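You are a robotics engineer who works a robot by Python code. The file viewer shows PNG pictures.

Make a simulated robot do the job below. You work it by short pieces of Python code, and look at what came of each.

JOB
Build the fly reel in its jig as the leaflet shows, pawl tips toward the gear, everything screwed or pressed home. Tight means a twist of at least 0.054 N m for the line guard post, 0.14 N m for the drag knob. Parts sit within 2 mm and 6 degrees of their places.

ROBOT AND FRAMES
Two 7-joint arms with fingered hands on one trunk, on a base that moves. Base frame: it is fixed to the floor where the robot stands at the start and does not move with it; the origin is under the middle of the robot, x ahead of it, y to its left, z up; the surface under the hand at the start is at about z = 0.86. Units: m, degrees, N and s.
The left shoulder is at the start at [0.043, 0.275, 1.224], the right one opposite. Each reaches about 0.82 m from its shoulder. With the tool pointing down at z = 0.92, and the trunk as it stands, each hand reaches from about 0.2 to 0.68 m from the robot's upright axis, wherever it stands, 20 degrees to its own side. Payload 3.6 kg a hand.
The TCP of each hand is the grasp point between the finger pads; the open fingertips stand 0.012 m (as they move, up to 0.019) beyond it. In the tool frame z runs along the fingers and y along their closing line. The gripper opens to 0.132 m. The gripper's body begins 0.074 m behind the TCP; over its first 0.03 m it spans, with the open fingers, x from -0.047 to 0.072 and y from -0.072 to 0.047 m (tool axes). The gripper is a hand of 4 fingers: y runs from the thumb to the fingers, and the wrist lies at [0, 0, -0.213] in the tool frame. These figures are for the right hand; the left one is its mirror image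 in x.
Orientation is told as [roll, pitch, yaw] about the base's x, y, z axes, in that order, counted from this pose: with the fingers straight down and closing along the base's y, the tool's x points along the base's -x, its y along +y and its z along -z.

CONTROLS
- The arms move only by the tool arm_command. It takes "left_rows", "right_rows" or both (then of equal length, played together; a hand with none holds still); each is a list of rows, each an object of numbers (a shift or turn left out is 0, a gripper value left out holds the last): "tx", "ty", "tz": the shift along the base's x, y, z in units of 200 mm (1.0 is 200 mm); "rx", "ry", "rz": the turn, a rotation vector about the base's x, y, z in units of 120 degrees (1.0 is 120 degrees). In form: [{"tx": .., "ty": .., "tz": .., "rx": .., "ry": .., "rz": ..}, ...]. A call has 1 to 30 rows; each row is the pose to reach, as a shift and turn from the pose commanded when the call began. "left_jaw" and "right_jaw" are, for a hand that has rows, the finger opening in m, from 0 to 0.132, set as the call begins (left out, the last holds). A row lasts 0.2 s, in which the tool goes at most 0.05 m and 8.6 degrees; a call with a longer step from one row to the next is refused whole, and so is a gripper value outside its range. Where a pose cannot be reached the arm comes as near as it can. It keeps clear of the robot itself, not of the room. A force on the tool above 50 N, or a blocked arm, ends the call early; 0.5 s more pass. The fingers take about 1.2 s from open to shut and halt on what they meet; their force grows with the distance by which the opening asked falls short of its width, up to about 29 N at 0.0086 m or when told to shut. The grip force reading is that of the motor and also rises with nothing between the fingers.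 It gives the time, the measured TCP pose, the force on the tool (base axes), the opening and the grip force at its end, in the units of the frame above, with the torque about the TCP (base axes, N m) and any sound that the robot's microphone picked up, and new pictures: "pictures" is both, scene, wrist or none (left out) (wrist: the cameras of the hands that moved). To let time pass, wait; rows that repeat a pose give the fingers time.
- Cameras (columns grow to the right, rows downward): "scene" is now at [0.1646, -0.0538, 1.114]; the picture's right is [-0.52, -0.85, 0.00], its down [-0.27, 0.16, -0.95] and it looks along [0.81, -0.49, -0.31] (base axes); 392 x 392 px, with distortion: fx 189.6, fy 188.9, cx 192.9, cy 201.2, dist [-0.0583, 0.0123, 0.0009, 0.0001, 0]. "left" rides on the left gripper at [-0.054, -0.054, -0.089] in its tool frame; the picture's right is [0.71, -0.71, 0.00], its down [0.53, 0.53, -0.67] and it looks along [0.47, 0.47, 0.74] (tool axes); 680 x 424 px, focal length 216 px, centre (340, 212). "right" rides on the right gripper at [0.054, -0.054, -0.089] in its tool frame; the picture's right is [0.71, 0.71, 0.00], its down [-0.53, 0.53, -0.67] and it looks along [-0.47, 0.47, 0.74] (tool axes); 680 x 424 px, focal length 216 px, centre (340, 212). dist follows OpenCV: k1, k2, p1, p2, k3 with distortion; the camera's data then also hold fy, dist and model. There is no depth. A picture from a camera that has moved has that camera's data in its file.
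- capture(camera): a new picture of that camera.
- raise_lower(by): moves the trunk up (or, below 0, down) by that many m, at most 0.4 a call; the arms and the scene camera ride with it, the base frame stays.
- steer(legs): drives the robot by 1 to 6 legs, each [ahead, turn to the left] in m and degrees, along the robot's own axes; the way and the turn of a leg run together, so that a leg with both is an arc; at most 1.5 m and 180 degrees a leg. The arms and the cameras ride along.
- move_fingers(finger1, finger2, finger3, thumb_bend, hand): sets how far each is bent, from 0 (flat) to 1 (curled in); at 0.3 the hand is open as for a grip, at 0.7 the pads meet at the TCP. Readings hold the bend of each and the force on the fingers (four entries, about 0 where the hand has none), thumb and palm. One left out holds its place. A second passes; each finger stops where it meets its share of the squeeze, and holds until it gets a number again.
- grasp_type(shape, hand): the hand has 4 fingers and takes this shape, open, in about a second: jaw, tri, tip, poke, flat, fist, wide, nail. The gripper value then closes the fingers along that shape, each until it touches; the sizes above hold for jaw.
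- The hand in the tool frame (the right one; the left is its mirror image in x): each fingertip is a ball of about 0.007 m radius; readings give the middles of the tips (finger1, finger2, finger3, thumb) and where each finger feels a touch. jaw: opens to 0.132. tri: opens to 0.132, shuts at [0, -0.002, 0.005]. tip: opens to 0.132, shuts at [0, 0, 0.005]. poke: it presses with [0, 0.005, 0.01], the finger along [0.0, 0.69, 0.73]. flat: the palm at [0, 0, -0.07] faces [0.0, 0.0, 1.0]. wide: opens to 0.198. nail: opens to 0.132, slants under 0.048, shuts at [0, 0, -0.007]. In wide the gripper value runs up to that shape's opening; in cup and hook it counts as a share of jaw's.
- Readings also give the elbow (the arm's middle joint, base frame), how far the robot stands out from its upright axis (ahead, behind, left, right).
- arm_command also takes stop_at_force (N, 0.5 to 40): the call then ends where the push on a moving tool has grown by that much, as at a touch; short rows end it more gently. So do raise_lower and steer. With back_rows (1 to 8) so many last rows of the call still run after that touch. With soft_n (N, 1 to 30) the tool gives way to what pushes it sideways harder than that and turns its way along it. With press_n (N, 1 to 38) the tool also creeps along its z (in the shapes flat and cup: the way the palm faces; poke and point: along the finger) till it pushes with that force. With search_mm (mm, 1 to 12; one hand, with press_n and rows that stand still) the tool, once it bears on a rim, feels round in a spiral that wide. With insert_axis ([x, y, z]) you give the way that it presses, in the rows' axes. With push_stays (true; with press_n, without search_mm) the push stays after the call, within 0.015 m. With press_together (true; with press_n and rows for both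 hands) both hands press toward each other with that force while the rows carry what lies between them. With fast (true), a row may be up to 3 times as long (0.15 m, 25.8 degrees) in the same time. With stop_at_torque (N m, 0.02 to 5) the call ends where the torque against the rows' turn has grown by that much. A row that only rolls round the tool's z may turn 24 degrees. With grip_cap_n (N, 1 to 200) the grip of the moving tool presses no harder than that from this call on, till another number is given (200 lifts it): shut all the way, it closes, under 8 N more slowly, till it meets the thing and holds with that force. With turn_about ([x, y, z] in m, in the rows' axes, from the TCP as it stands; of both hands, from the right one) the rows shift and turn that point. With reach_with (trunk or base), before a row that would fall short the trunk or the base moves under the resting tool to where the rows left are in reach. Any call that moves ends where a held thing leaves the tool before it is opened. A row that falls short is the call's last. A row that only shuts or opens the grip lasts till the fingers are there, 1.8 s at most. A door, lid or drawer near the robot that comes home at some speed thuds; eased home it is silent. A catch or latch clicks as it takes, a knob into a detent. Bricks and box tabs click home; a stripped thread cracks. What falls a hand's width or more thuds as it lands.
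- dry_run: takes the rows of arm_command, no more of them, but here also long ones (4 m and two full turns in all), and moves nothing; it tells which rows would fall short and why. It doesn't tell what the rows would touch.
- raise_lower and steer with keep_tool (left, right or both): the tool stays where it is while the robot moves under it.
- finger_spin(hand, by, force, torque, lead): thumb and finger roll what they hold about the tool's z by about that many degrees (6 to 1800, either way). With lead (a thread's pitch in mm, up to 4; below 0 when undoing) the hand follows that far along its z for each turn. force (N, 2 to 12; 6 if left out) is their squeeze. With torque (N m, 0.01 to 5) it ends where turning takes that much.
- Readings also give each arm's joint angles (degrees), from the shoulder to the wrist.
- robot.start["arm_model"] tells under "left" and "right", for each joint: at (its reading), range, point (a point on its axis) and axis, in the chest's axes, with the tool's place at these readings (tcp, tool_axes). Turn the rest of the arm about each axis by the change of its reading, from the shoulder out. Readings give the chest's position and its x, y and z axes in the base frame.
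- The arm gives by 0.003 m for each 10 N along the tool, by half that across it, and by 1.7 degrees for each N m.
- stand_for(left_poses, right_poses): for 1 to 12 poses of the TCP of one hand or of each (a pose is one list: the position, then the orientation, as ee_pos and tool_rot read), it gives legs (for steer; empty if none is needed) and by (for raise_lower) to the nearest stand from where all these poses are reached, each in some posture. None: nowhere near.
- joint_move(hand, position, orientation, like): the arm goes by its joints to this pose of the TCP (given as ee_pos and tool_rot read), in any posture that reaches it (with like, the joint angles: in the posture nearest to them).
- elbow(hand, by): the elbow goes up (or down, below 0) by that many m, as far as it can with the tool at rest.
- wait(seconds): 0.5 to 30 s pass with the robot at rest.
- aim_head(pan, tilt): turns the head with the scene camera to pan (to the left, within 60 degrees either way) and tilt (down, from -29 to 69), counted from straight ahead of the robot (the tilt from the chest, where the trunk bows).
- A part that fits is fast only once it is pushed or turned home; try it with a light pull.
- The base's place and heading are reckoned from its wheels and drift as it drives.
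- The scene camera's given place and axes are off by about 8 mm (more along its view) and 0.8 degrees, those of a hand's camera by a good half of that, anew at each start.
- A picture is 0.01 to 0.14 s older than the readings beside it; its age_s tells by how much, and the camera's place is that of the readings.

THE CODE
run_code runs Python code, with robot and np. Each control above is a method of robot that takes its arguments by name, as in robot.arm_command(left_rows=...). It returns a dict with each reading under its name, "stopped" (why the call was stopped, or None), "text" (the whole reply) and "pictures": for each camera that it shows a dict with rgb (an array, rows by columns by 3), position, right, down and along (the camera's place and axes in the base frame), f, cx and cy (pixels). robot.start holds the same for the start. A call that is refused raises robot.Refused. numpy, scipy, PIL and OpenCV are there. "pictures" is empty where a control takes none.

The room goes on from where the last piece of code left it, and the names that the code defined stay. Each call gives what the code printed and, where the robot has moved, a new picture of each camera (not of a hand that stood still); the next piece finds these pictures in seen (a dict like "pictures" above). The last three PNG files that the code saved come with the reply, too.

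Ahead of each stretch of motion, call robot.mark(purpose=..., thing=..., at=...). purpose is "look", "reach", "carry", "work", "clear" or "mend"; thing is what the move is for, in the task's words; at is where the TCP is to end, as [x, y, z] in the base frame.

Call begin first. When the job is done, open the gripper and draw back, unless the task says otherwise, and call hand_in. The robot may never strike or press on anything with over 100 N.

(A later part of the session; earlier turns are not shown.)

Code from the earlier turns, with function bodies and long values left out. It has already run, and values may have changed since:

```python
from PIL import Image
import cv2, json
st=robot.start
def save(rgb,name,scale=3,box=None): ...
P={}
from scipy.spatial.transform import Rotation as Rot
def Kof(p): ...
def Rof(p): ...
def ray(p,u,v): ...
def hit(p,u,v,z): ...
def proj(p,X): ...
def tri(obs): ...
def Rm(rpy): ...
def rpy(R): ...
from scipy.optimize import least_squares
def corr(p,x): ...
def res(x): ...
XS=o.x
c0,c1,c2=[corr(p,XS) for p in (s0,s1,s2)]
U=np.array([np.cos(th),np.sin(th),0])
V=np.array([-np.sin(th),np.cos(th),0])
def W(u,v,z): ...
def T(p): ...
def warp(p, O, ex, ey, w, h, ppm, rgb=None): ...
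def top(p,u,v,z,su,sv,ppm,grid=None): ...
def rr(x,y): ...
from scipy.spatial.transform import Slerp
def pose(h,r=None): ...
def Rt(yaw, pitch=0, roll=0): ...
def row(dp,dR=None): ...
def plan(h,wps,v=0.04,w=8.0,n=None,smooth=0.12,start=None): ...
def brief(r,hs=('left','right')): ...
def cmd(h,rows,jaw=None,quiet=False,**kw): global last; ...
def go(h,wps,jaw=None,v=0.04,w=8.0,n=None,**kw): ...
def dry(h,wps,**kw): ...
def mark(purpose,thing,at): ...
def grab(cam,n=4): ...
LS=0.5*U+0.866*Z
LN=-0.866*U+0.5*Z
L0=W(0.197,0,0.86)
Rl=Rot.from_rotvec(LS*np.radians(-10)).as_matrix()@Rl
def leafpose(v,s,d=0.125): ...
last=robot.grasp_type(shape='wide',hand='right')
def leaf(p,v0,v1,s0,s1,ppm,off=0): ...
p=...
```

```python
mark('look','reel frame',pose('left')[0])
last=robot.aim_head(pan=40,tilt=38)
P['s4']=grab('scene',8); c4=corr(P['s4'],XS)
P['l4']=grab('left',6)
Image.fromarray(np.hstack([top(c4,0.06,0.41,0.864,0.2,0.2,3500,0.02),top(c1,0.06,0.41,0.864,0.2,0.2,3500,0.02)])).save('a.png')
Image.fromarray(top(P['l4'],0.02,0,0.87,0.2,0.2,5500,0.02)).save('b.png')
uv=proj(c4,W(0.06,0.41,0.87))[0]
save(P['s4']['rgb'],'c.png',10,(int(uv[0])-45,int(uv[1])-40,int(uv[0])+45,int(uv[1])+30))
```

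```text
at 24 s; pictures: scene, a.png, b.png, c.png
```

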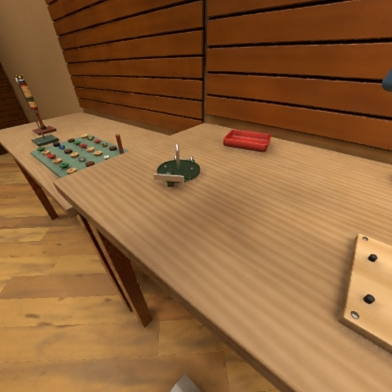

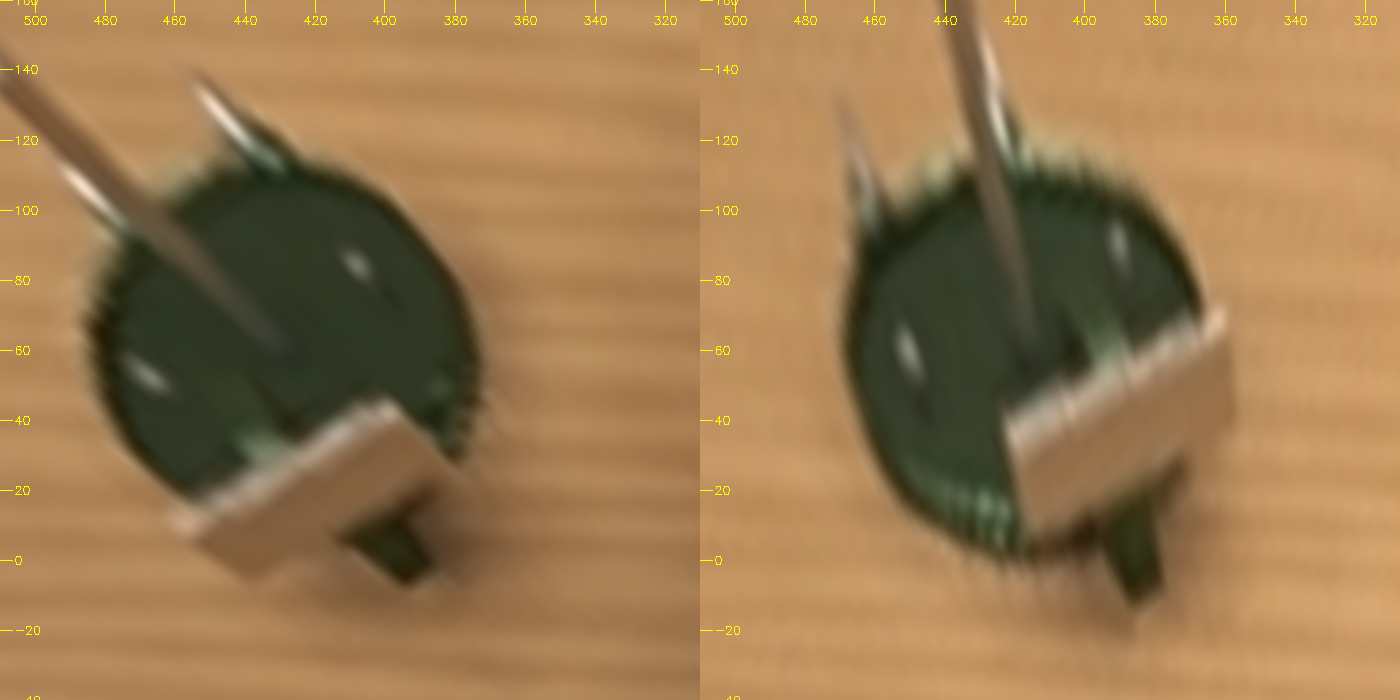

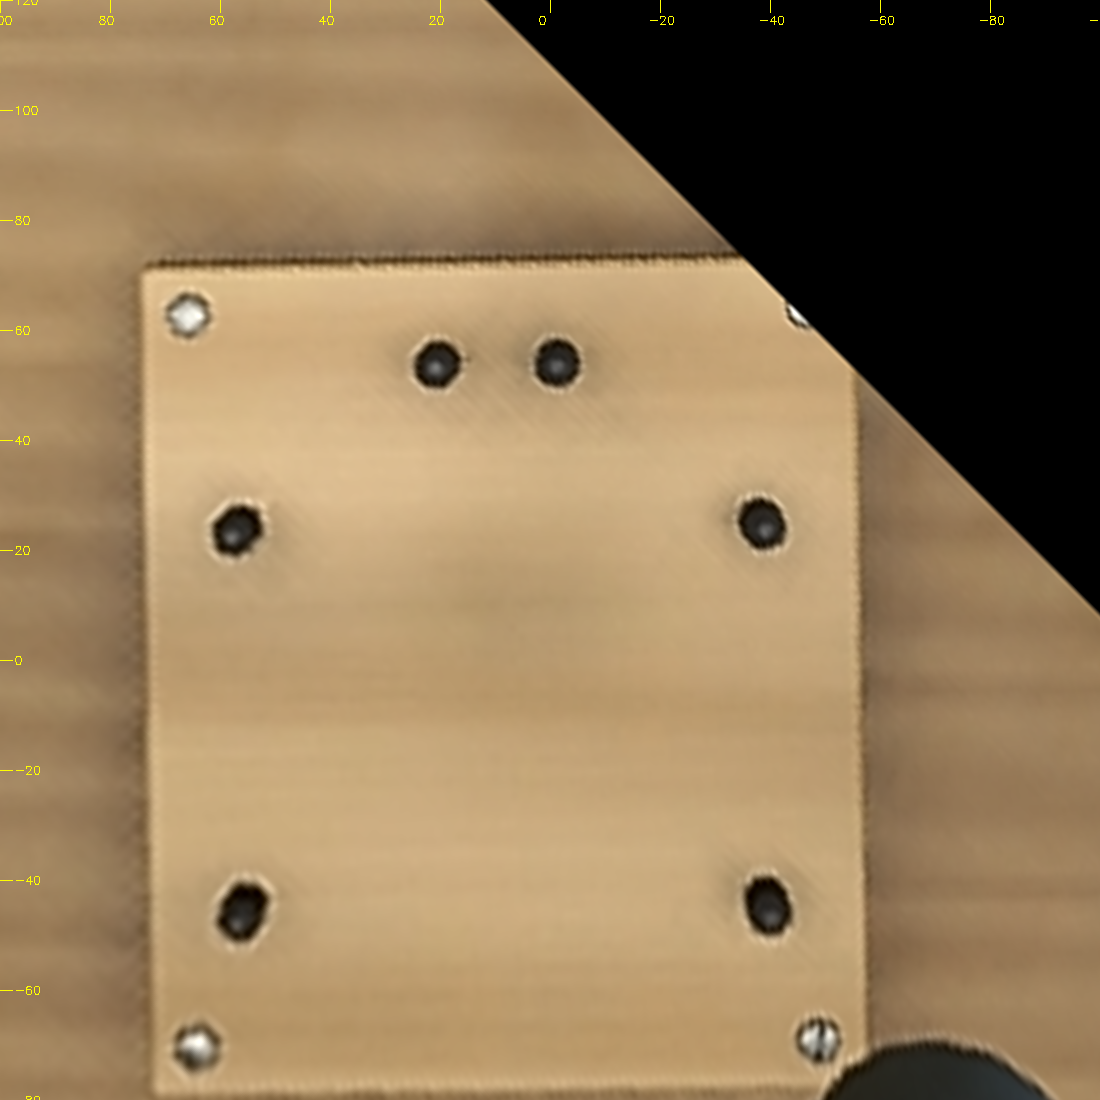

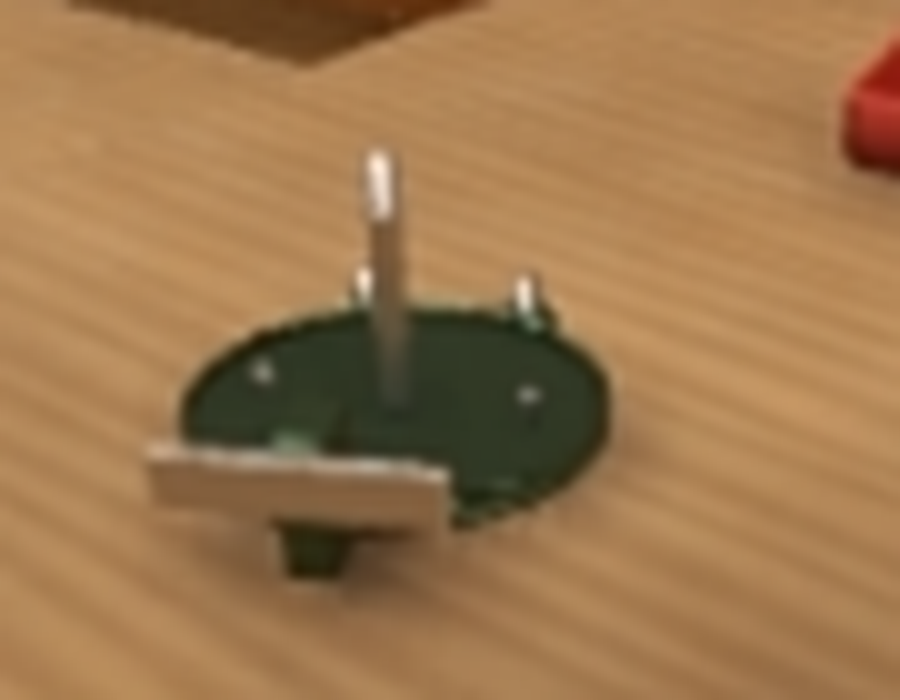

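```python
def vert(p,u,v,X): # height at which the ray passes the vertical through X
    d=ray(p,u,v);o=np.array(p['position']); t=((X-o)[:2]@d[:2])/(d[:2]@d[:2]); return (o+t*d)[2]
u0,v0=int(uv[0])-45,int(uv[1])-40
b=hit(c4,u0+39.7,v0+40.5,0.865); print(T(b),vert(c4,u0+37.8,v0+15,b),vert(c4,u0+38.2,v0+22,b))
def poses_of(h,rows):
    p0,Ra=pose(h)
    return [(p0+np.array([r['tx'],r['ty'],r['tz']])*.2,Rot.from_rotvec(np.radians(120)*np.array([r['rx'],r['ry'],r['rz']])).as_matrix()@Ra) for r in rows]
Ra=pose('right')[1]; Rb=Rt(135)
Rmid=Slerp([0,1],Rot.from_matrix([Ra,Rb]))(0.25).as_matrix()
wr=[(W(0.17,-0.38,1.025),Rmid),(W(0.066,-0.366,0.99),Rb)]
wl=[(W(0.057,0.425,1.0),Rt(-75))]
N=16
rr_=plan('right',wr,n=N); rl_=plan('left',wl,n=N)
for p,R in poses_of('right',rr_):
    tips=np.array(last['right_fingertips'])@R.T+p; print(round(((tips-L0)@LN).min(),3),round(tips[:,2].min(),3),end=' | ')
print(robot.dry_run(left_rows=rl_,right_rows=rr_)['text'])
```

```text
[0.0595 0.4279 0.865 ] 0.9280956345928882 0.9118183097679559
0.044 0.917 | 0.067 0.933 | 0.089 0.95 | 0.097 0.962 | 0.1 0.968 | 0.099 0.969 | 0.098 0.971 | 0.097 0.973 | 0.097 0.976 | 0.098 0.98 | 0.1 0.984 | 0.103 0.988 | 0.107 0.993 | 0.111 0.998 | 0.117 1.003 | 0.123 1.007 | every row is in reach
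left fingertips at the last pose, as now bent (base frame): [[0.661, -0.057, 0.997], [0.737, 0.014, 0.997], [0.666, 0.089, 0.997], [0.591, 0.018, 0.997]]
right fingertips at the last pose, as now bent (base frame): [[0.491, -0.835, 1.007], [0.351, -0.792, 1.006], [0.393, -0.651, 1.006], [0.535, -0.693, 1.009]]
at 24 s; pictures: scene
```

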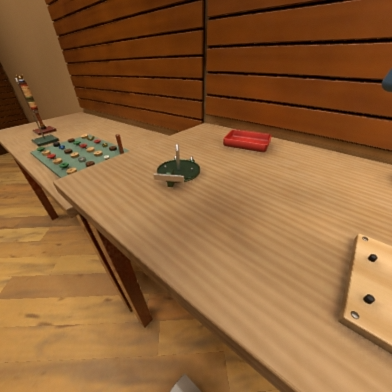

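```python
mark('reach','reel frame',wl[-1][0])
last=robot.arm_command(left_rows=rl_,right_rows=rr_,left_jaw=0.10); brief(last)
P['l5']=grab('left',6);P['r5']=grab('right',8)
Image.fromarray(top(P['l5'],0.05,0.42,0.865,0.16,0.16,6500,0.02)).save('a.png')
Image.fromarray(top(P['r5'],0.02,-0.31,0.87,0.34,0.40,3400,0.05)).save('b.png')
```

```text
t 27.9 stopped: None
left uvz [  55.7  425.2 1002.2] rpy [ -0.1  -0.2 -74.6] F [0.5, 0.1, -0.6] M [0.0, -0.03, 0.02] gap 0.0972 grip 0.1 q [84.0, 80.1, -87.9, 107.0, -81.3, 75.1, -122.2]
right uvz [  64.5 -363.5  989.2] rpy [ -0.2   0.2 134.8] F [-0.3, 0.7, 0.1] M [0.04, 0.0, 0.02] gap 0.1957 grip 0.0 q [54.4, 78.4, -51.7, 100.3, -91.2, 88.4, -11.6]
  >> left joints allow a turn about the tool's z of: [50.0, -290.0]
  >> right joints allow a turn about the tool's z of: [180.0, -160.0]
at 28 s; pictures: scene, right, left, a.png, b.png
```

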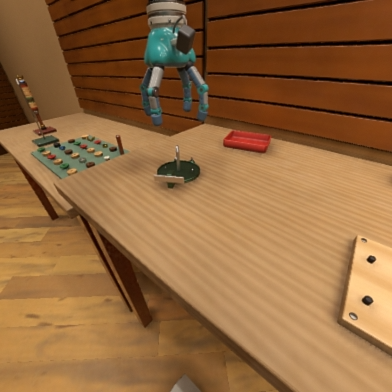

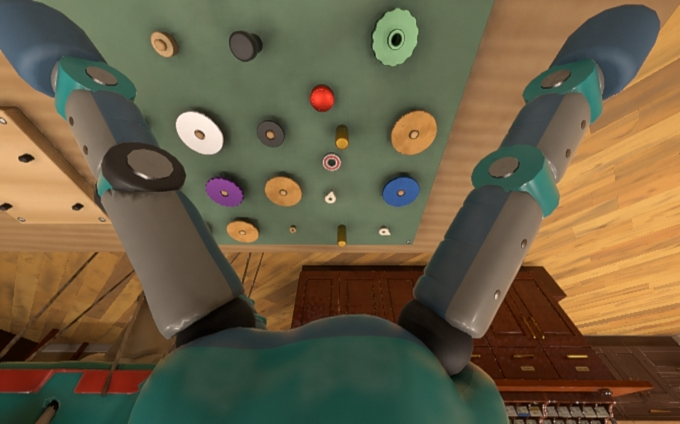

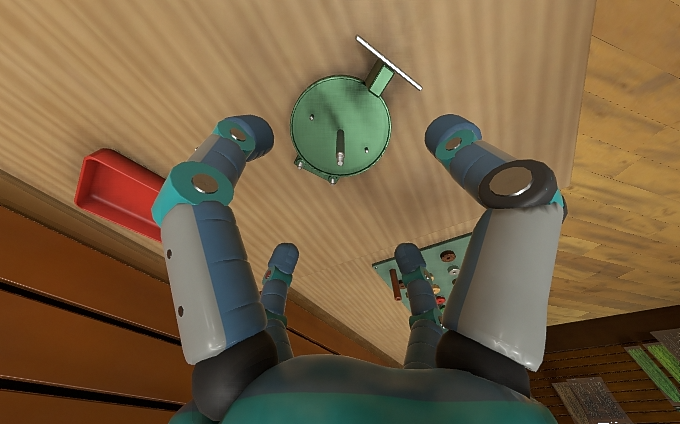

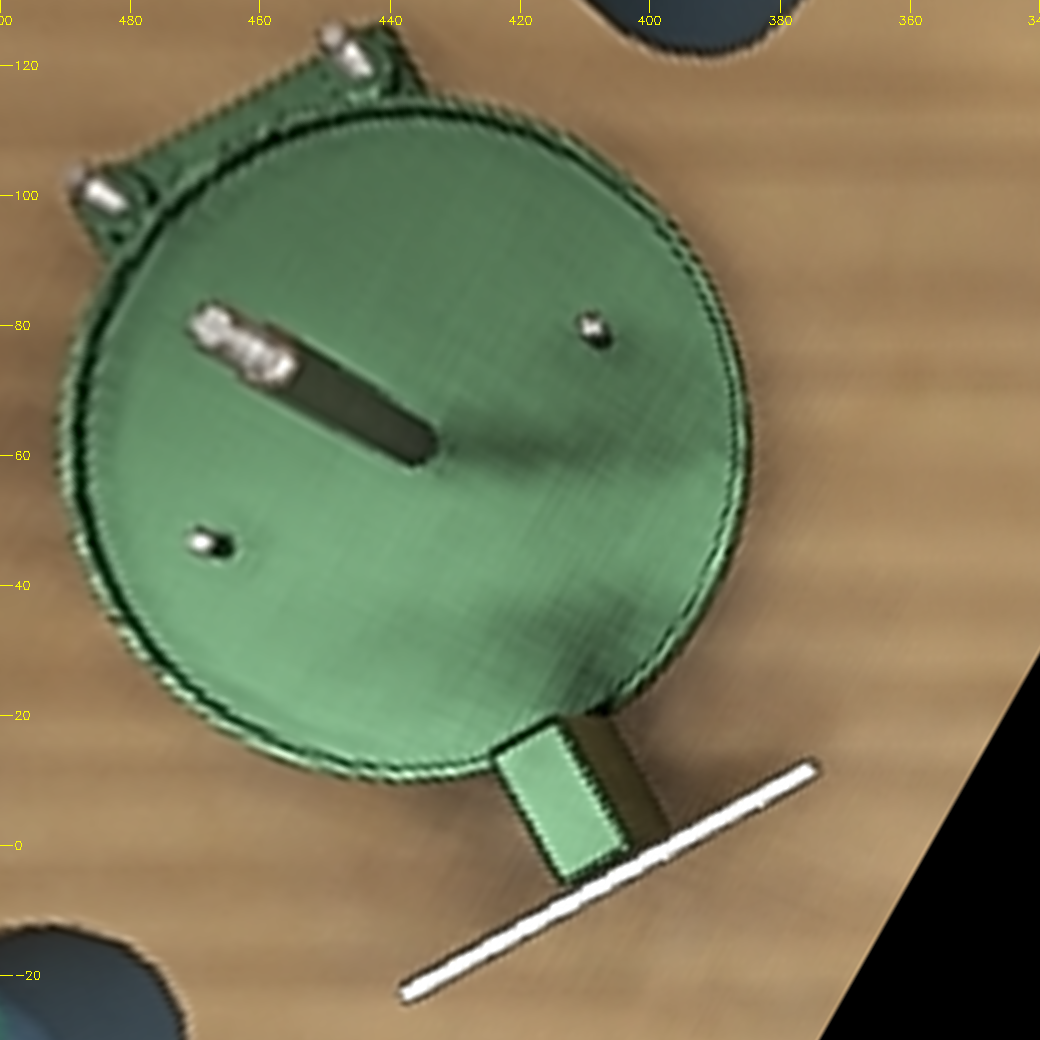

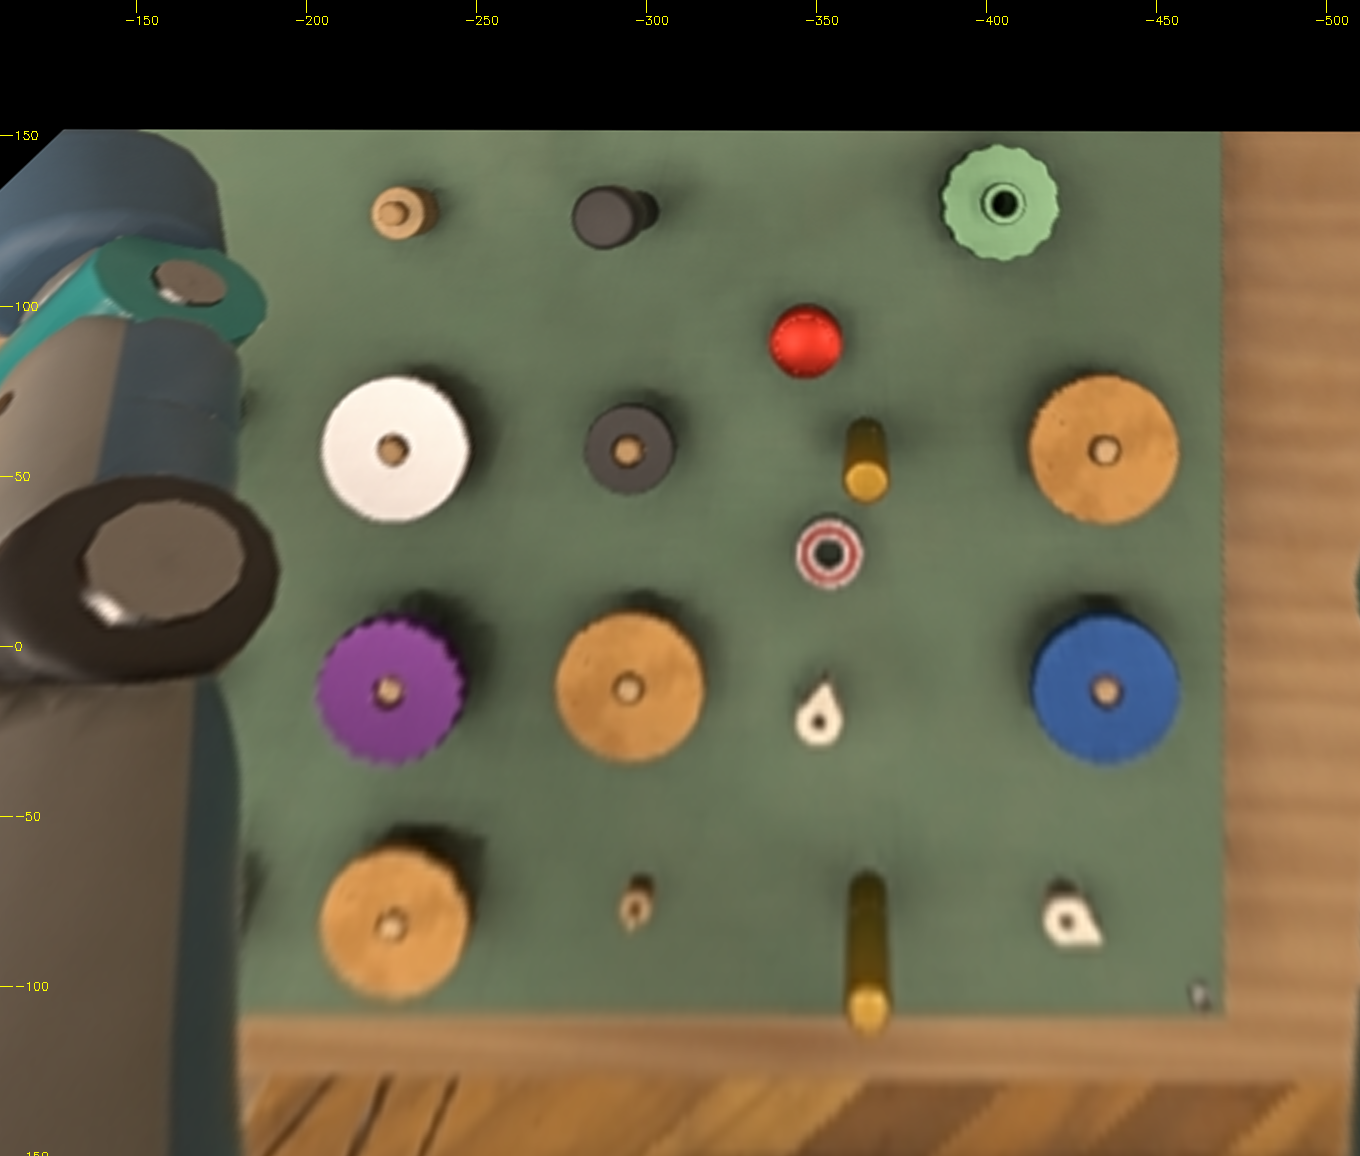

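```python
def gray(im): return cv2.cvtColor(im,cv2.COLOR_RGB2GRAY).astype(np.float32)
def patch(p,X,ex,ey,size,ppm): return warp(p,X-ex*size/2-ey*size/2,ex,ey,size+1e-9,size+1e-9,ppm)
def match(pa,pb,X,ex,ey,size=0.02,search=0.012,ppm=3000,color=True):
    A=patch(pa,X,ex,ey,size,ppm); B=patch(pb,X,ex,ey,size+2*search,ppm)
    A=cv2.GaussianBlur(A.astype(np.float32),(0,0),1.2);B=cv2.GaussianBlur(B.astype(np.float32),(0,0),1.2)
    m=cv2.matchTemplate(B,A,cv2.TM_CCOEFF_NORMED); j,i=np.unravel_index(m.argmax(),m.shape)
    if not(0<i<m.shape[1]-1 and 0<j<m.shape[0]-1): return None,0
    dx=.5*(m[j,i-1]-m[j,i+1])/(m[j,i-1]-2*m[j,i]+m[j,i+1]); dy=.5*(m[j-1,i]-m[j+1,i])/(m[j-1,i]-2*m[j,i]+m[j+1,i])
    off=(np.array([i+dx,j+dy])-(np.array(m.shape[::-1])-1)/2)/ppm
    return X+off[0]*ex+off[1]*ey,m[j,i]
for k in ['r3','r5','L1','L4']:
    p=P[k]; t=p.get('tool') 
    if t: print(k,t[1].T@(p['position']-t[0]),(Rof(p)@t[1]).ravel())
tracks=[]  # list of dict view->pixel
# leaflet points
views=['L1','L2','L3','L4','L5','L6','r3']
for k in ['L1','L2','L3','L4','L5','L6']:
    im=gray(leaf(P[k],-0.165,-0.585,0,0.297,2000))
    cs=cv2.goodFeaturesToTrack(im,300,0.03,18,blockSize=9)
    for x,y in cs[:,0]:
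        X=L0+(-0.165-(x+.5)/2000)*V+(0.297-(y+.5)/2000)*LS
        a=proj(P[k],X)[0]
        if not(235<a[0]<450 and 25<a[1]<230): continue
        tr={k:a}
        for k2 in views:
            if k2==k: continue
            b=proj(P[k2],X)[0]
            if not(10<b[0]<670 and 10<b[1]<400): continue
            Y,sc=match(P[k],P[k2],X,-V,-LS,0.028,0.008,2000)
            if sc>0.88: tr[k2]=proj(P[k2],Y)[0]
        if len(tr)>1: tracks.append((X,tr))
print(len(tracks),{k:sum(k in t for _,t in tracks) for k in views})
```

```text
r5 [ 0.0541 -0.055  -0.0884] [ 0.7083  0.7059  0.0012 -0.5249  0.5277 -0.6678 -0.4721  0.4724  0.7443]
L1 [ 0.0538 -0.0542 -0.0885] [ 0.7064  0.7078  0.0016 -0.5251  0.5256 -0.6693 -0.4746  0.472   0.743 ]
L4 [ 0.0542 -0.0553 -0.0878] [ 0.7072  0.707   0.0012 -0.5262  0.5275 -0.6669 -0.4722  0.471   0.7451]
167 {'L1': 21, 'L2': 53, 'L3': 86, 'L4': 70, 'L5': 93, 'L6': 78, 'r3': 92}
at 28 s; pictures: none, as the robot has not moved
```

```python
matpts={'steelB':(0.066,-0.229,.879,.05),'gear':(-0.002,-0.228,.88,.05),'corkA':(-0.071,-0.229,.879,.05),'corkB':(-0.002,-0.298,.879,.05),'washer':(0.066,-0.298,.879,.032),'blue':(-0.002,-0.436,.879,.04),'corkC':(0.066,-0.436,.879,.03),'cap':(0.093,-0.348,.875,.026),'brgB':(0.031,-0.355,.872,.024),'pawlA':(-0.013,-0.353,.872,.024)}
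mt=[]
for n,(u,v,z,sz) in matpts.items():
    X=W(u,v,z); Y,sc=match(P['r3'],P['r5'],X,-V,-U,sz,0.01,3000)
    print(n,None if Y is None else np.round((T(Y)-T(X))*1000,1),round(float(sc),2))
    if sc>0.85 and n not in('steelB','cap'): mt.append((X,{'r3':proj(P['r3'],X)[0],'r5':proj(P['r5'],Y)[0]}))
from scipy.sparse import lil_matrix
def BA(tracks,x0=np.zeros(6),sp=0.0003,sr=0.0008,extra=None,px=0.4,verbose=True):
    vs=sorted({k for _,t in tracks for k in t}); nv=len(vs); n=len(tracks)
    idx={k:[i for i,(_,t) in enumerate(tracks) if k in t] for k in vs}
    ob={k:np.array([tracks[i][1][k] for i in idx[k]]) for k in vs}
    def f(x):
        X=x[6+6*nv:].reshape(-1,3); out=[]
        for j,k in enumerate(vs):
            out.append(((proj(corr(P[k],x[:6]+x[6+6*j:12+6*j]),X[idx[k]])-ob[k])/px).ravel())
        out.append((x[6:6+6*nv].reshape(-1,6)/np.array([sp]*3+[sr]*3)).ravel())
        out.append(x[:6]/np.array([.004]*3+[.008]*3))
        return np.concatenate(out)
    x=np.concatenate([x0,np.zeros(6*nv),np.array([X for X,_ in tracks]).ravel()])
    m=len(f(x)); S=lil_matrix((m,len(x)),dtype=int); r0=0
    for j,k in enumerate(vs):
        for i in idx[k]:
            S[r0:r0+2,:6]=1;S[r0:r0+2,6+6*j:12+6*j]=1;S[r0:r0+2,6+6*nv+3*i:9+6*nv+3*i]=1;r0+=2
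    for i in range(6*nv): S[r0+i,6+i]=1
    for i in range(6): S[r0+6*nv+i,i]=1
    from scipy.optimize._numdiff import approx_derivative, group_columns
    grp=group_columns(S)
    for it in range(12):
        r=f(x); Jm=approx_derivative(f,x,method='2-point',abs_step=1e-7,sparsity=(S,grp)).toarray()
        w=np.ones(m); w[:r0]=1/np.sqrt(1+(r[:r0]/2)**2)
        Jw=Jm*w[:,None]; H=Jw.T@Jw+1e-3*np.eye(len(x)); x=x-np.linalg.solve(H,Jw.T@(r*w))
    C=np.linalg.inv(H); r=f(x)
    if verbose:
        print('mount',x[:3]*1000,np.degrees(x[3:6]),'sd',np.sqrt(np.diag(C)[:3])*1000,np.degrees(np.sqrt(np.diag(C)[3:6])),'median px',np.median(abs(r[:r0]))*px)
        for j,k in enumerate(vs): d=x[6+6*j:12+6*j]; print(k,len(idx[k]),np.round(d[:3]*1000,2),np.round(np.degrees(d[3:]),2))
    return x[:6],x[6+6*nv:].reshape(-1,3),{k:x[6+6*j:12+6*j] for j,k in enumerate(vs)}
XR,Xs,dv=BA(tracks+mt)
print(np.array([T(x) for x in Xs[len(tracks):]])*1000)
```

```text
steelB [-2.2  0.5  0. ] 0.89
gear [-3.2  1.   0. ] 0.64
corkA [-2.7  0.8  0. ] 0.89
corkB [-3.5  1.2  0. ] 0.92
washer [ 3.9 -1.9  0. ] 0.41
blue [-4.5  1.4  0. ] 0.4
corkC None 0.0
cap [-0.3  1.2  0. ] 0.81
brgB [-4.8  1.6  0. ] 0.91
pawlA [-6.8  1.9  0. ] 0.97
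mount [ 4.4794 -1.5194 -3.8571] [-0.1772 -0.3541 -0.5014] sd [0.4647 0.5527 1.0777] [0.0766 0.0769 0.0932] median px 0.031998774712235445
L1 21 [0.27 0.16 0.01] [-0.01  0.01  0.01]
L2 53 [-0.31 -0.24  0.17] [ 0.02 -0.01 -0.02]
L3 86 [-0.42  0.1   0.07] [ 0.   -0.02 -0.01]
L4 70 [ 0.17 -0.04 -0.16] [-0.03  0.02 -0.01]
L5 93 [0.01 0.53 0.55] [-0.    0.01 -0.02]
L6 78 [ 0.31 -0.55 -0.64] [ 0.02 -0.01  0.05]
r3 96 [ 0.02  0.04 -0.06] [-0.01 -0.   -0.01]
r5 4 [-0.02 -0.01  0.02] [ 0.  0. -0.]
[[ -73.9863 -229.4956  880.1772]
 [  -4.2551 -298.6445  879.7085]
 [  28.9617 -355.8874  873.8022]
 [ -15.9212 -353.855   875.5279]]
at 28 s; pictures: none, as the robot has not moved
```

```python
for i in range(3):
    r=robot.capture(camera='right'); print(r['text'][:300],list(r.keys())); p=r['pictures']['right']; print(p['position'],p['right'],p['along'],p['age_s'])
print(P['r5']['position'],last['right_ee_pos'])
r5=corr(P['r5'],XR)
save(P['r5']['rgb'],'a.png',6,(230,0,450,250))
save(P['l5']['rgb'],'b.png',4,(150,20,570,300))
```

```text
taken ['stopped', 'text', 'taken', 'pictures']
[ 0.516 -0.763  1.078] [-0.2924 -0.9562 -0.0012] [-0.6349  0.1951 -0.7476] 0.026
taken ['stopped', 'text', 'taken', 'pictures']
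[ 0.516 -0.763  1.078] [-0.2924 -0.9562 -0.0012] [-0.6349  0.1951 -0.7476] 0.026
taken ['stopped', 'text', 'taken', 'pictures']
[ 0.516 -0.763  1.078] [-0.2924 -0.9562 -0.0012] [-0.6349  0.1951 -0.7476] 0.026
[ 0.516 -0.763  1.078] [0.4425, -0.741, 0.9892]
at 28 s; pictures: a.png, b.png
```

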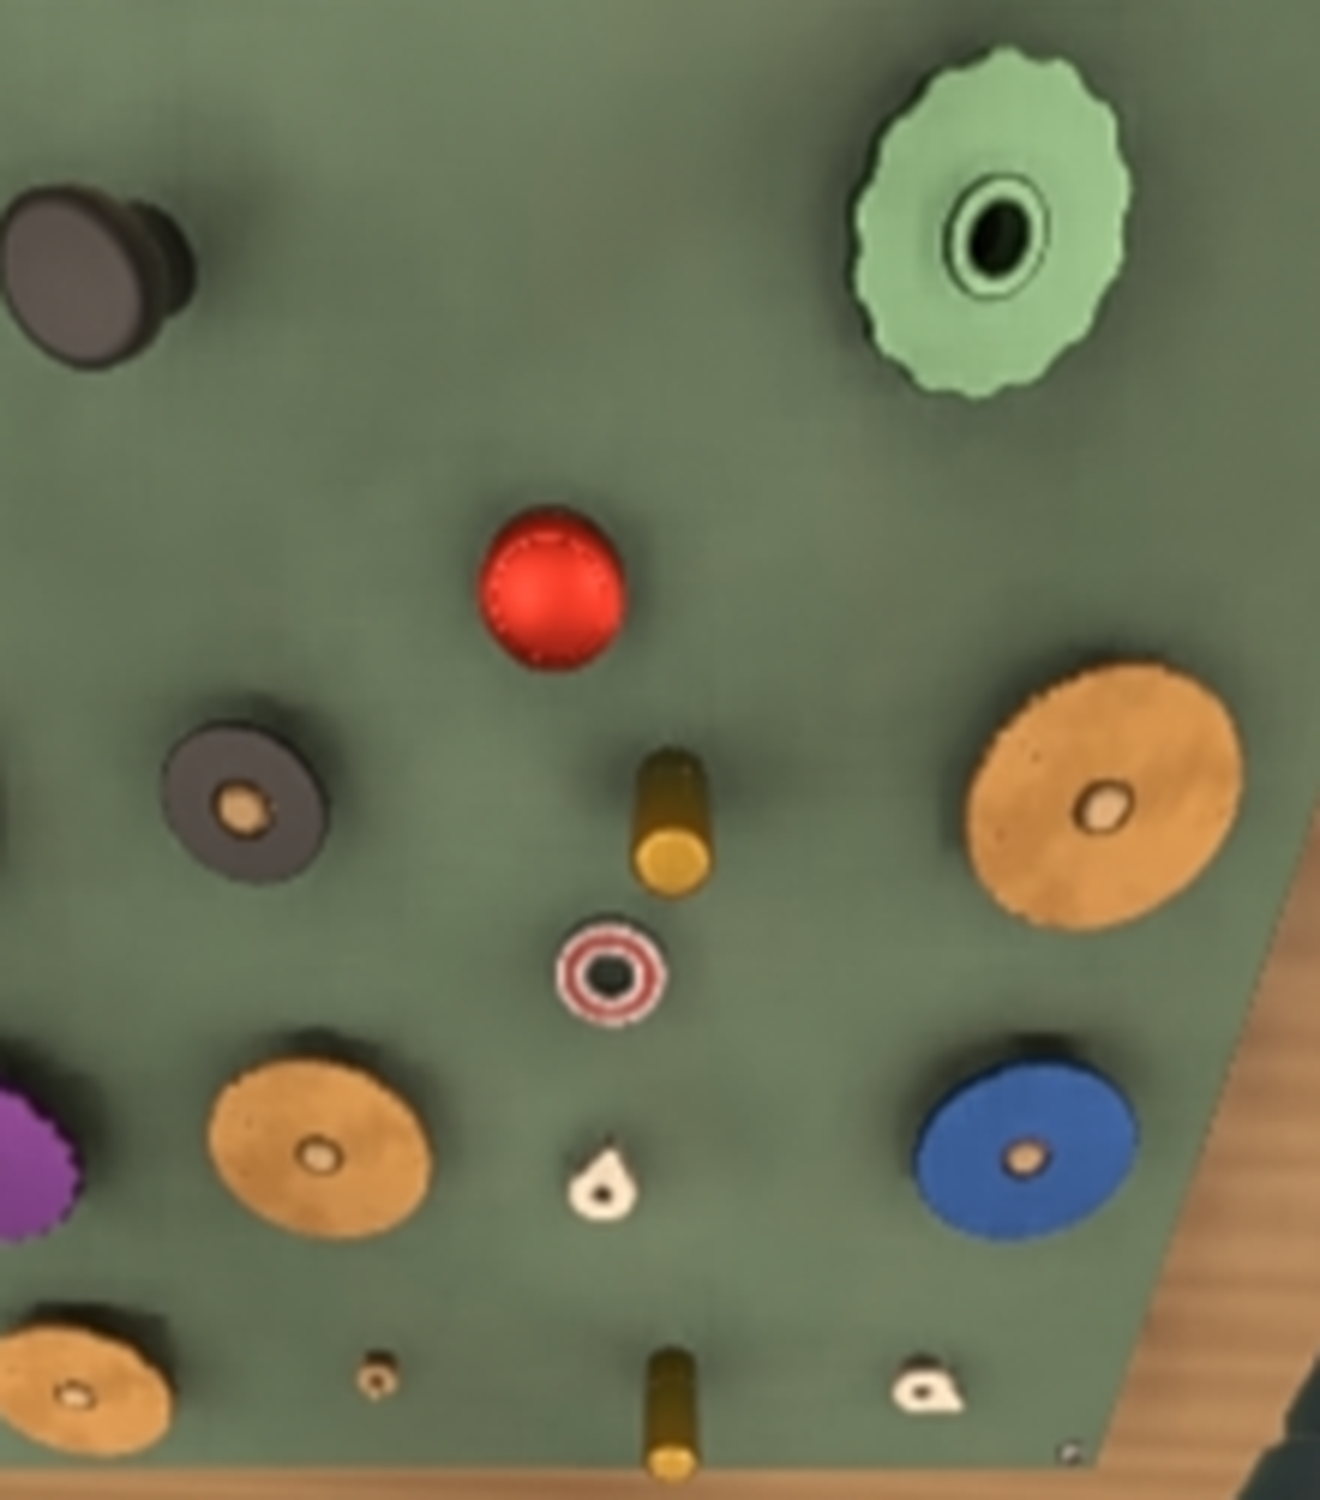

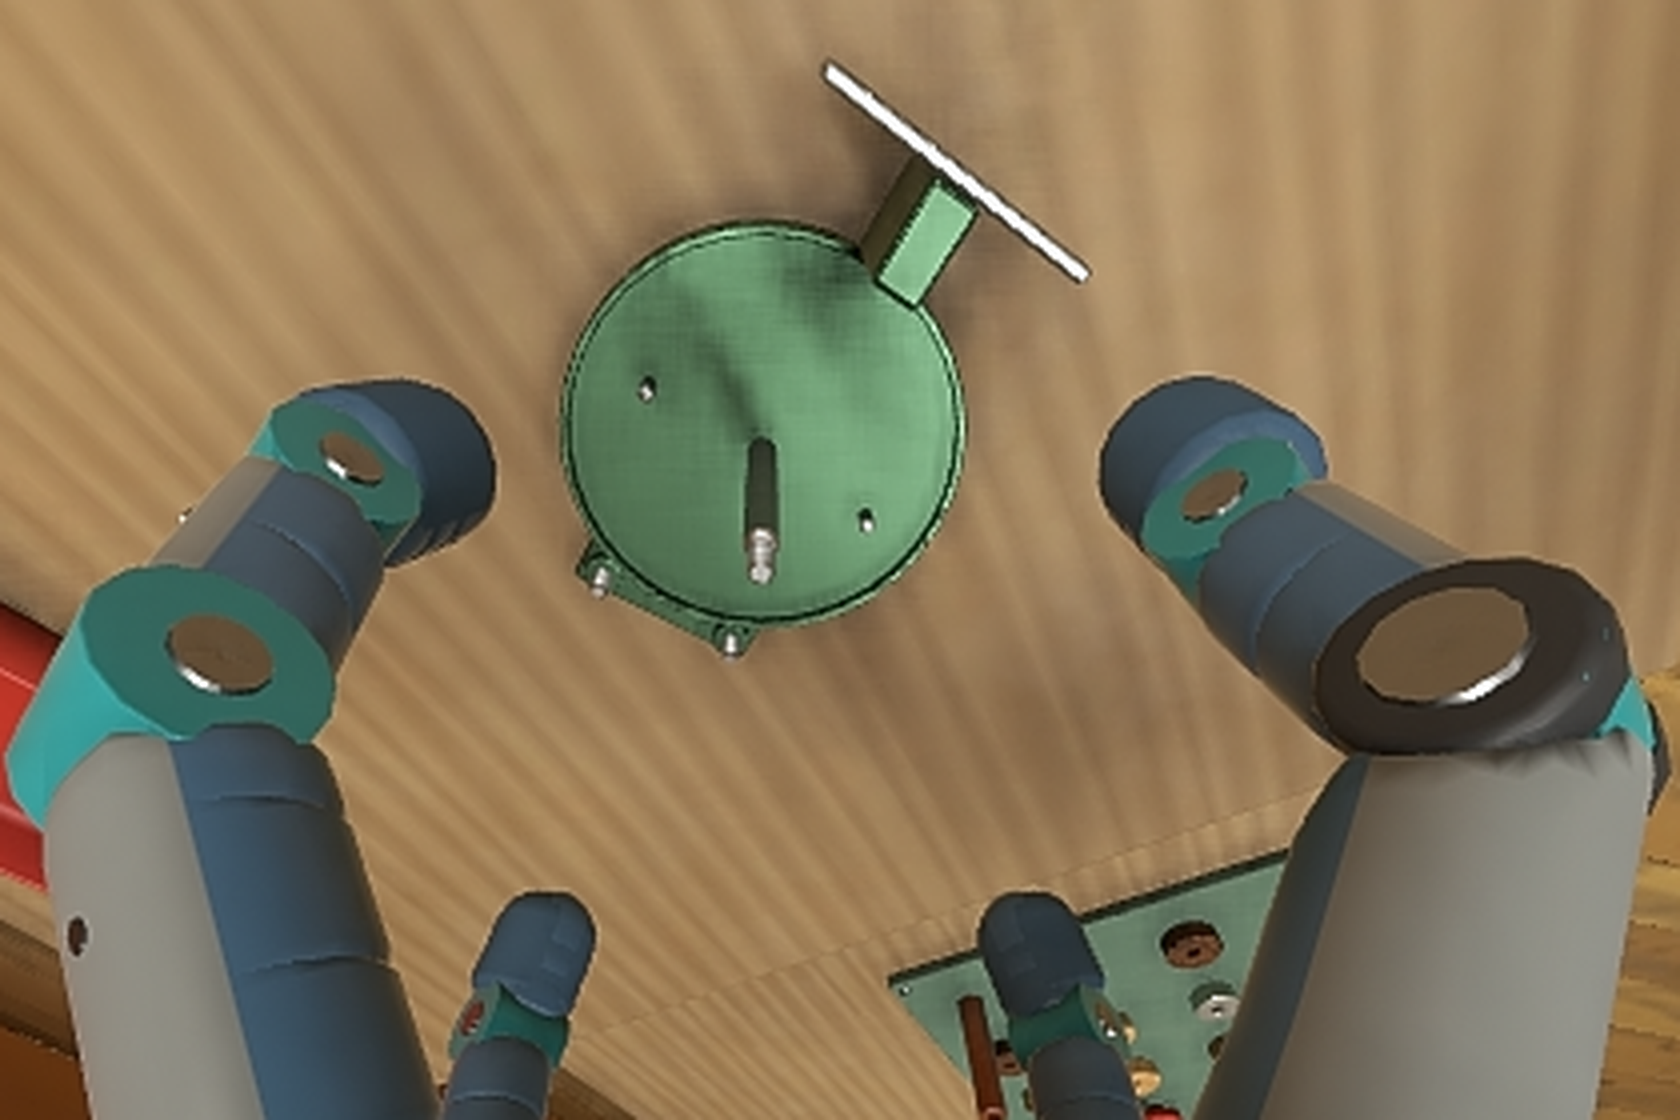

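```python
for h,k in [('right','r5'),('left','l5')]:
    p=seen[h]; t=pose(h); print(p['position'].tolist(),P[k]['position'].tolist(),t[1].T@(p['position']-t[0]),(Rof(p)@t[1]).ravel())
for h,k in [('right','r0'),('left','l0')]:
    p=P[k]; t=pose(h,st); print(p['position'].tolist(),t[1].T@(p['position']-t[0]),(Rof(p)@t[1]).ravel())
for k in ['L1','L2','L3','L4','L5','L6']:
    p=P[k]; t=p['tool']; print(p['position'].tolist(),t[1].T@(p['position']-t[0]),(Rof(p)@t[1]).ravel())
print(P['r3']['position'].tolist())
```

```text
[0.516, -0.763, 1.078] [0.516, -0.763, 1.078] [ 0.0541 -0.055  -0.0884] [ 0.7083  0.7059  0.0012 -0.5249  0.5277 -0.6678 -0.4721  0.4724  0.7443]
[0.6081, -0.0366, 1.0895] [0.6081, -0.0366, 1.0895] [-0.0545 -0.054  -0.087 ] [ 0.708  -0.7062 -0.0011  0.5246  0.527  -0.6686  0.4728  0.4728  0.7436]
[0.2759, -0.3949, 1.184] [ 0.0533 -0.0531 -0.0882] [ 0.7067  0.7075  0.0007 -0.525   0.5251 -0.6698 -0.4742  0.473   0.7426]
[0.4719, -0.061, 1.1606] [-0.0532 -0.0546 -0.0896] [ 0.7083 -0.7059  0.0031  0.5264  0.5253 -0.6685  0.4703  0.4751  0.7437]
[0.5602, -0.6712, 1.0441] [ 0.0538 -0.0542 -0.0885] [ 0.7064  0.7078  0.0016 -0.5251  0.5256 -0.6693 -0.4746  0.472   0.743 ]
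[0.5603, -0.772, 1.0786] [ 0.0534 -0.0541 -0.0896] [ 0.7069  0.7074 -0.0003 -0.5255  0.5248 -0.6696 -0.4735  0.4735  0.7427]
[0.5315, -0.8686, 1.0789] [ 0.0552 -0.0549 -0.0881] [ 0.707   0.7073  0.0007 -0.5237  0.5241 -0.6716 -0.4754  0.4745  0.7409]
[0.5023, -0.968, 1.0757] [ 0.0542 -0.0553 -0.0878] [ 0.7072  0.707   0.0012 -0.5262  0.5275 -0.6669 -0.4722  0.471   0.7451]
[0.4674, -0.9442, 1.0132] [ 0.0552 -0.0545 -0.0877] [ 0.7084  0.7058 -0.0005 -0.5246  0.5261 -0.6693 -0.4722  0.4744  0.743 ]
[0.501, -0.8386, 1.0138] [ 0.0529 -0.0528 -0.0891] [ 0.7079  0.7063  0.0002 -0.5254  0.5267 -0.6682 -0.4721  0.4729  0.744 ]
[0.2886, -0.6661, 1.1826]
at 28 s; pictures: none, as the robot has not moved
```

```python
def crops(im,pts,half=22,s=8):
    out=[]
    for (u,v) in pts:
        c=cv2.getRectSubPix(im,(2*half,2*half),(u-0.5,v-0.5)); c=cv2.resize(c,None,fx=s,fy=s,interpolation=cv2.INTER_CUBIC)
        m=half*s
        cv2.line(c,(m-8,m),(m+8,m),(255,0,0),1);cv2.line(c,(m,m-8),(m,m+8),(255,0,0),1)
        out.append(c)
    return np.hstack(out)
ra=P['r0']['rgb']; la=np.ascontiguousarray(P['l0']['rgb'][:,::-1])
pr=[(208,113),(202,169),(455,115.5),(456.5,172),(264,256),(405,256)]
pl=[(680-487,119),(680-494,183),(680-218,120),(680-213,184),(680-420,264),(680-272,264)]
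Image.fromarray(np.vstack([crops(ra,pr,24,5),crops(la,pl,24,5)])).save('a.png')
```

```text
at 28 s; pictures: a.png
```

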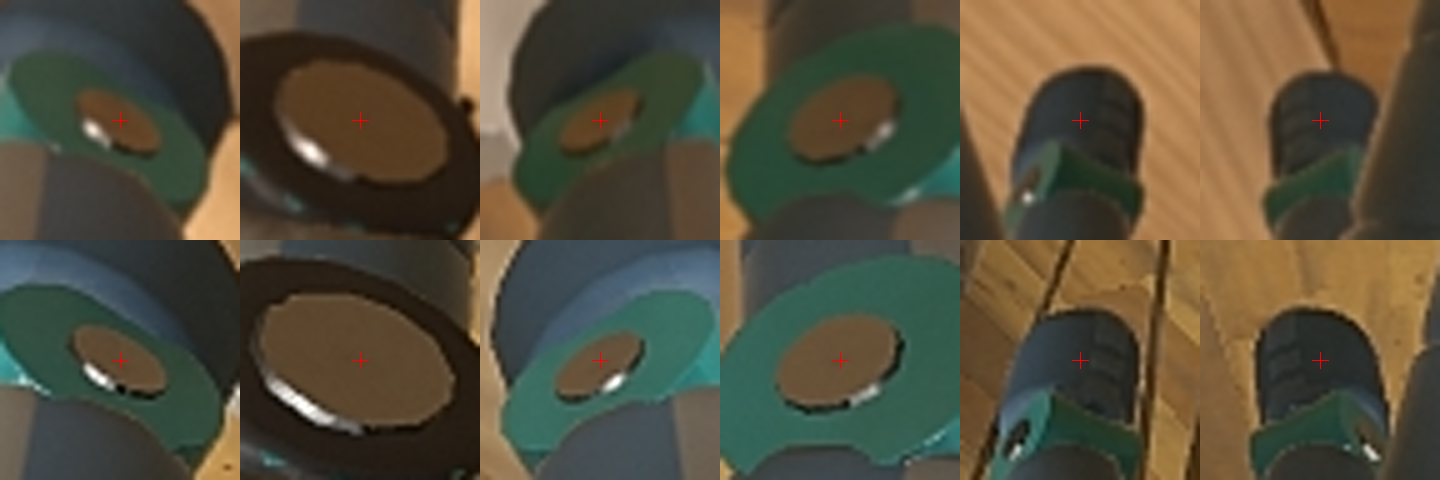

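```python
s42,c42=np.sin(np.radians(42)),np.cos(np.radians(42)); q=np.sqrt(.5)
NOM={'right':dict(position=np.array([.054,-.054,-.0886]),right=np.array([q,q,0]),down=np.array([-q*c42,q*c42,-s42]),along=np.array([-q*s42,q*s42,c42]),f=216.1,cx=340.,cy=212.),
     'left':dict(position=np.array([-.054,-.054,-.0886]),right=np.array([q,-q,0]),down=np.array([q*c42,q*c42,-s42]),along=np.array([q*s42,q*s42,c42]),f=216.1,cx=340.,cy=212.)}
def plane_hit(p,u,v,n,d):
    r=ray(p,u,v);o=p['position']; return o+r*(d-o@n)/(r@n)
cr=corr(NOM['right'],XR)
pr=[(207.8,112.8),(202.2,169),(454.8,115.5),(456.7,171.8),(264,256),(405,256.6)]
pl=[(487.2,119),(494.4,182.6),(218,120.3),(213,184),(420,264.3),(272,264)]
ex,ey=np.array([1.,0,0]),np.array([0,1.,0])
F=[plane_hit(cr,*pr[0],ex,.009),plane_hit(cr,*pr[1],ex,.011),plane_hit(cr,*pr[2],ey,-.009),plane_hit(cr,*pr[3],ey,-.010),plane_hit(cr,*pr[4],ey,0),plane_hit(cr,*pr[5],ex,0)]
F=np.array(F);print(F); print(proj(cr,np.array(st['right_fingertips'])))
Fm=F*[-1,1,1]
o=least_squares(lambda x:np.r_[(proj(corr(NOM['left'],x),Fm)-pl).ravel()/0.6,x/np.array([.004]*3+[.008]*3)],np.zeros(6))
XL=o.x;print(XL[:3]*1000,np.degrees(XL[3:]),o.fun[:12]*.6)
XC={'left':XL,'right':XR,'scene':XS}
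def cal(p,cam=None):
    cam=cam or p['cam']; q=dict(p)
    if 'tool' in p:  # mean of the two noisy pose readings
        t,R=p['tool']; n=NOM[cam]
        q['position']=(np.array(p['position'])+t+R@n['position'])/2
        q['right'],q['down'],q['along']=(Rof(p)+Rof(n)@R.T)/2
    return corr(q,XC[cam])
l5=cal(P['l5']);l4=cal(P['l4'])
Image.fromarray(top(l5,0.05,0.42,0.864,0.16,0.16,6500,0.01)).save('a.png')
Image.fromarray(top(l4,0.0,0,0.87,0.16,0.16,6500,0.01)).save('b.png')
```

```text
[[ 0.009  -0.0688 -0.012 ]
 [ 0.011  -0.0585 -0.0393]
 [ 0.0692 -0.009  -0.014 ]
 [ 0.0598 -0.01   -0.0401]
 [-0.0752  0.      0.0068]
 [ 0.      0.0736  0.0067]]
[[455.2072 111.0976]
 [403.7922 257.9641]
 [265.5817 255.9362]
 [208.5681 108.8848]]
[-4.6707 -5.6656  1.9463] [-0.0885  0.151  -0.0242] [-1.2908 -0.0103  0.8821  0.3288  0.1031 -0.2797 -0.2975 -0.1374 -0.3951  0.2485  1.2703 -0.2249]
at 28 s; pictures: a.png, b.png
```

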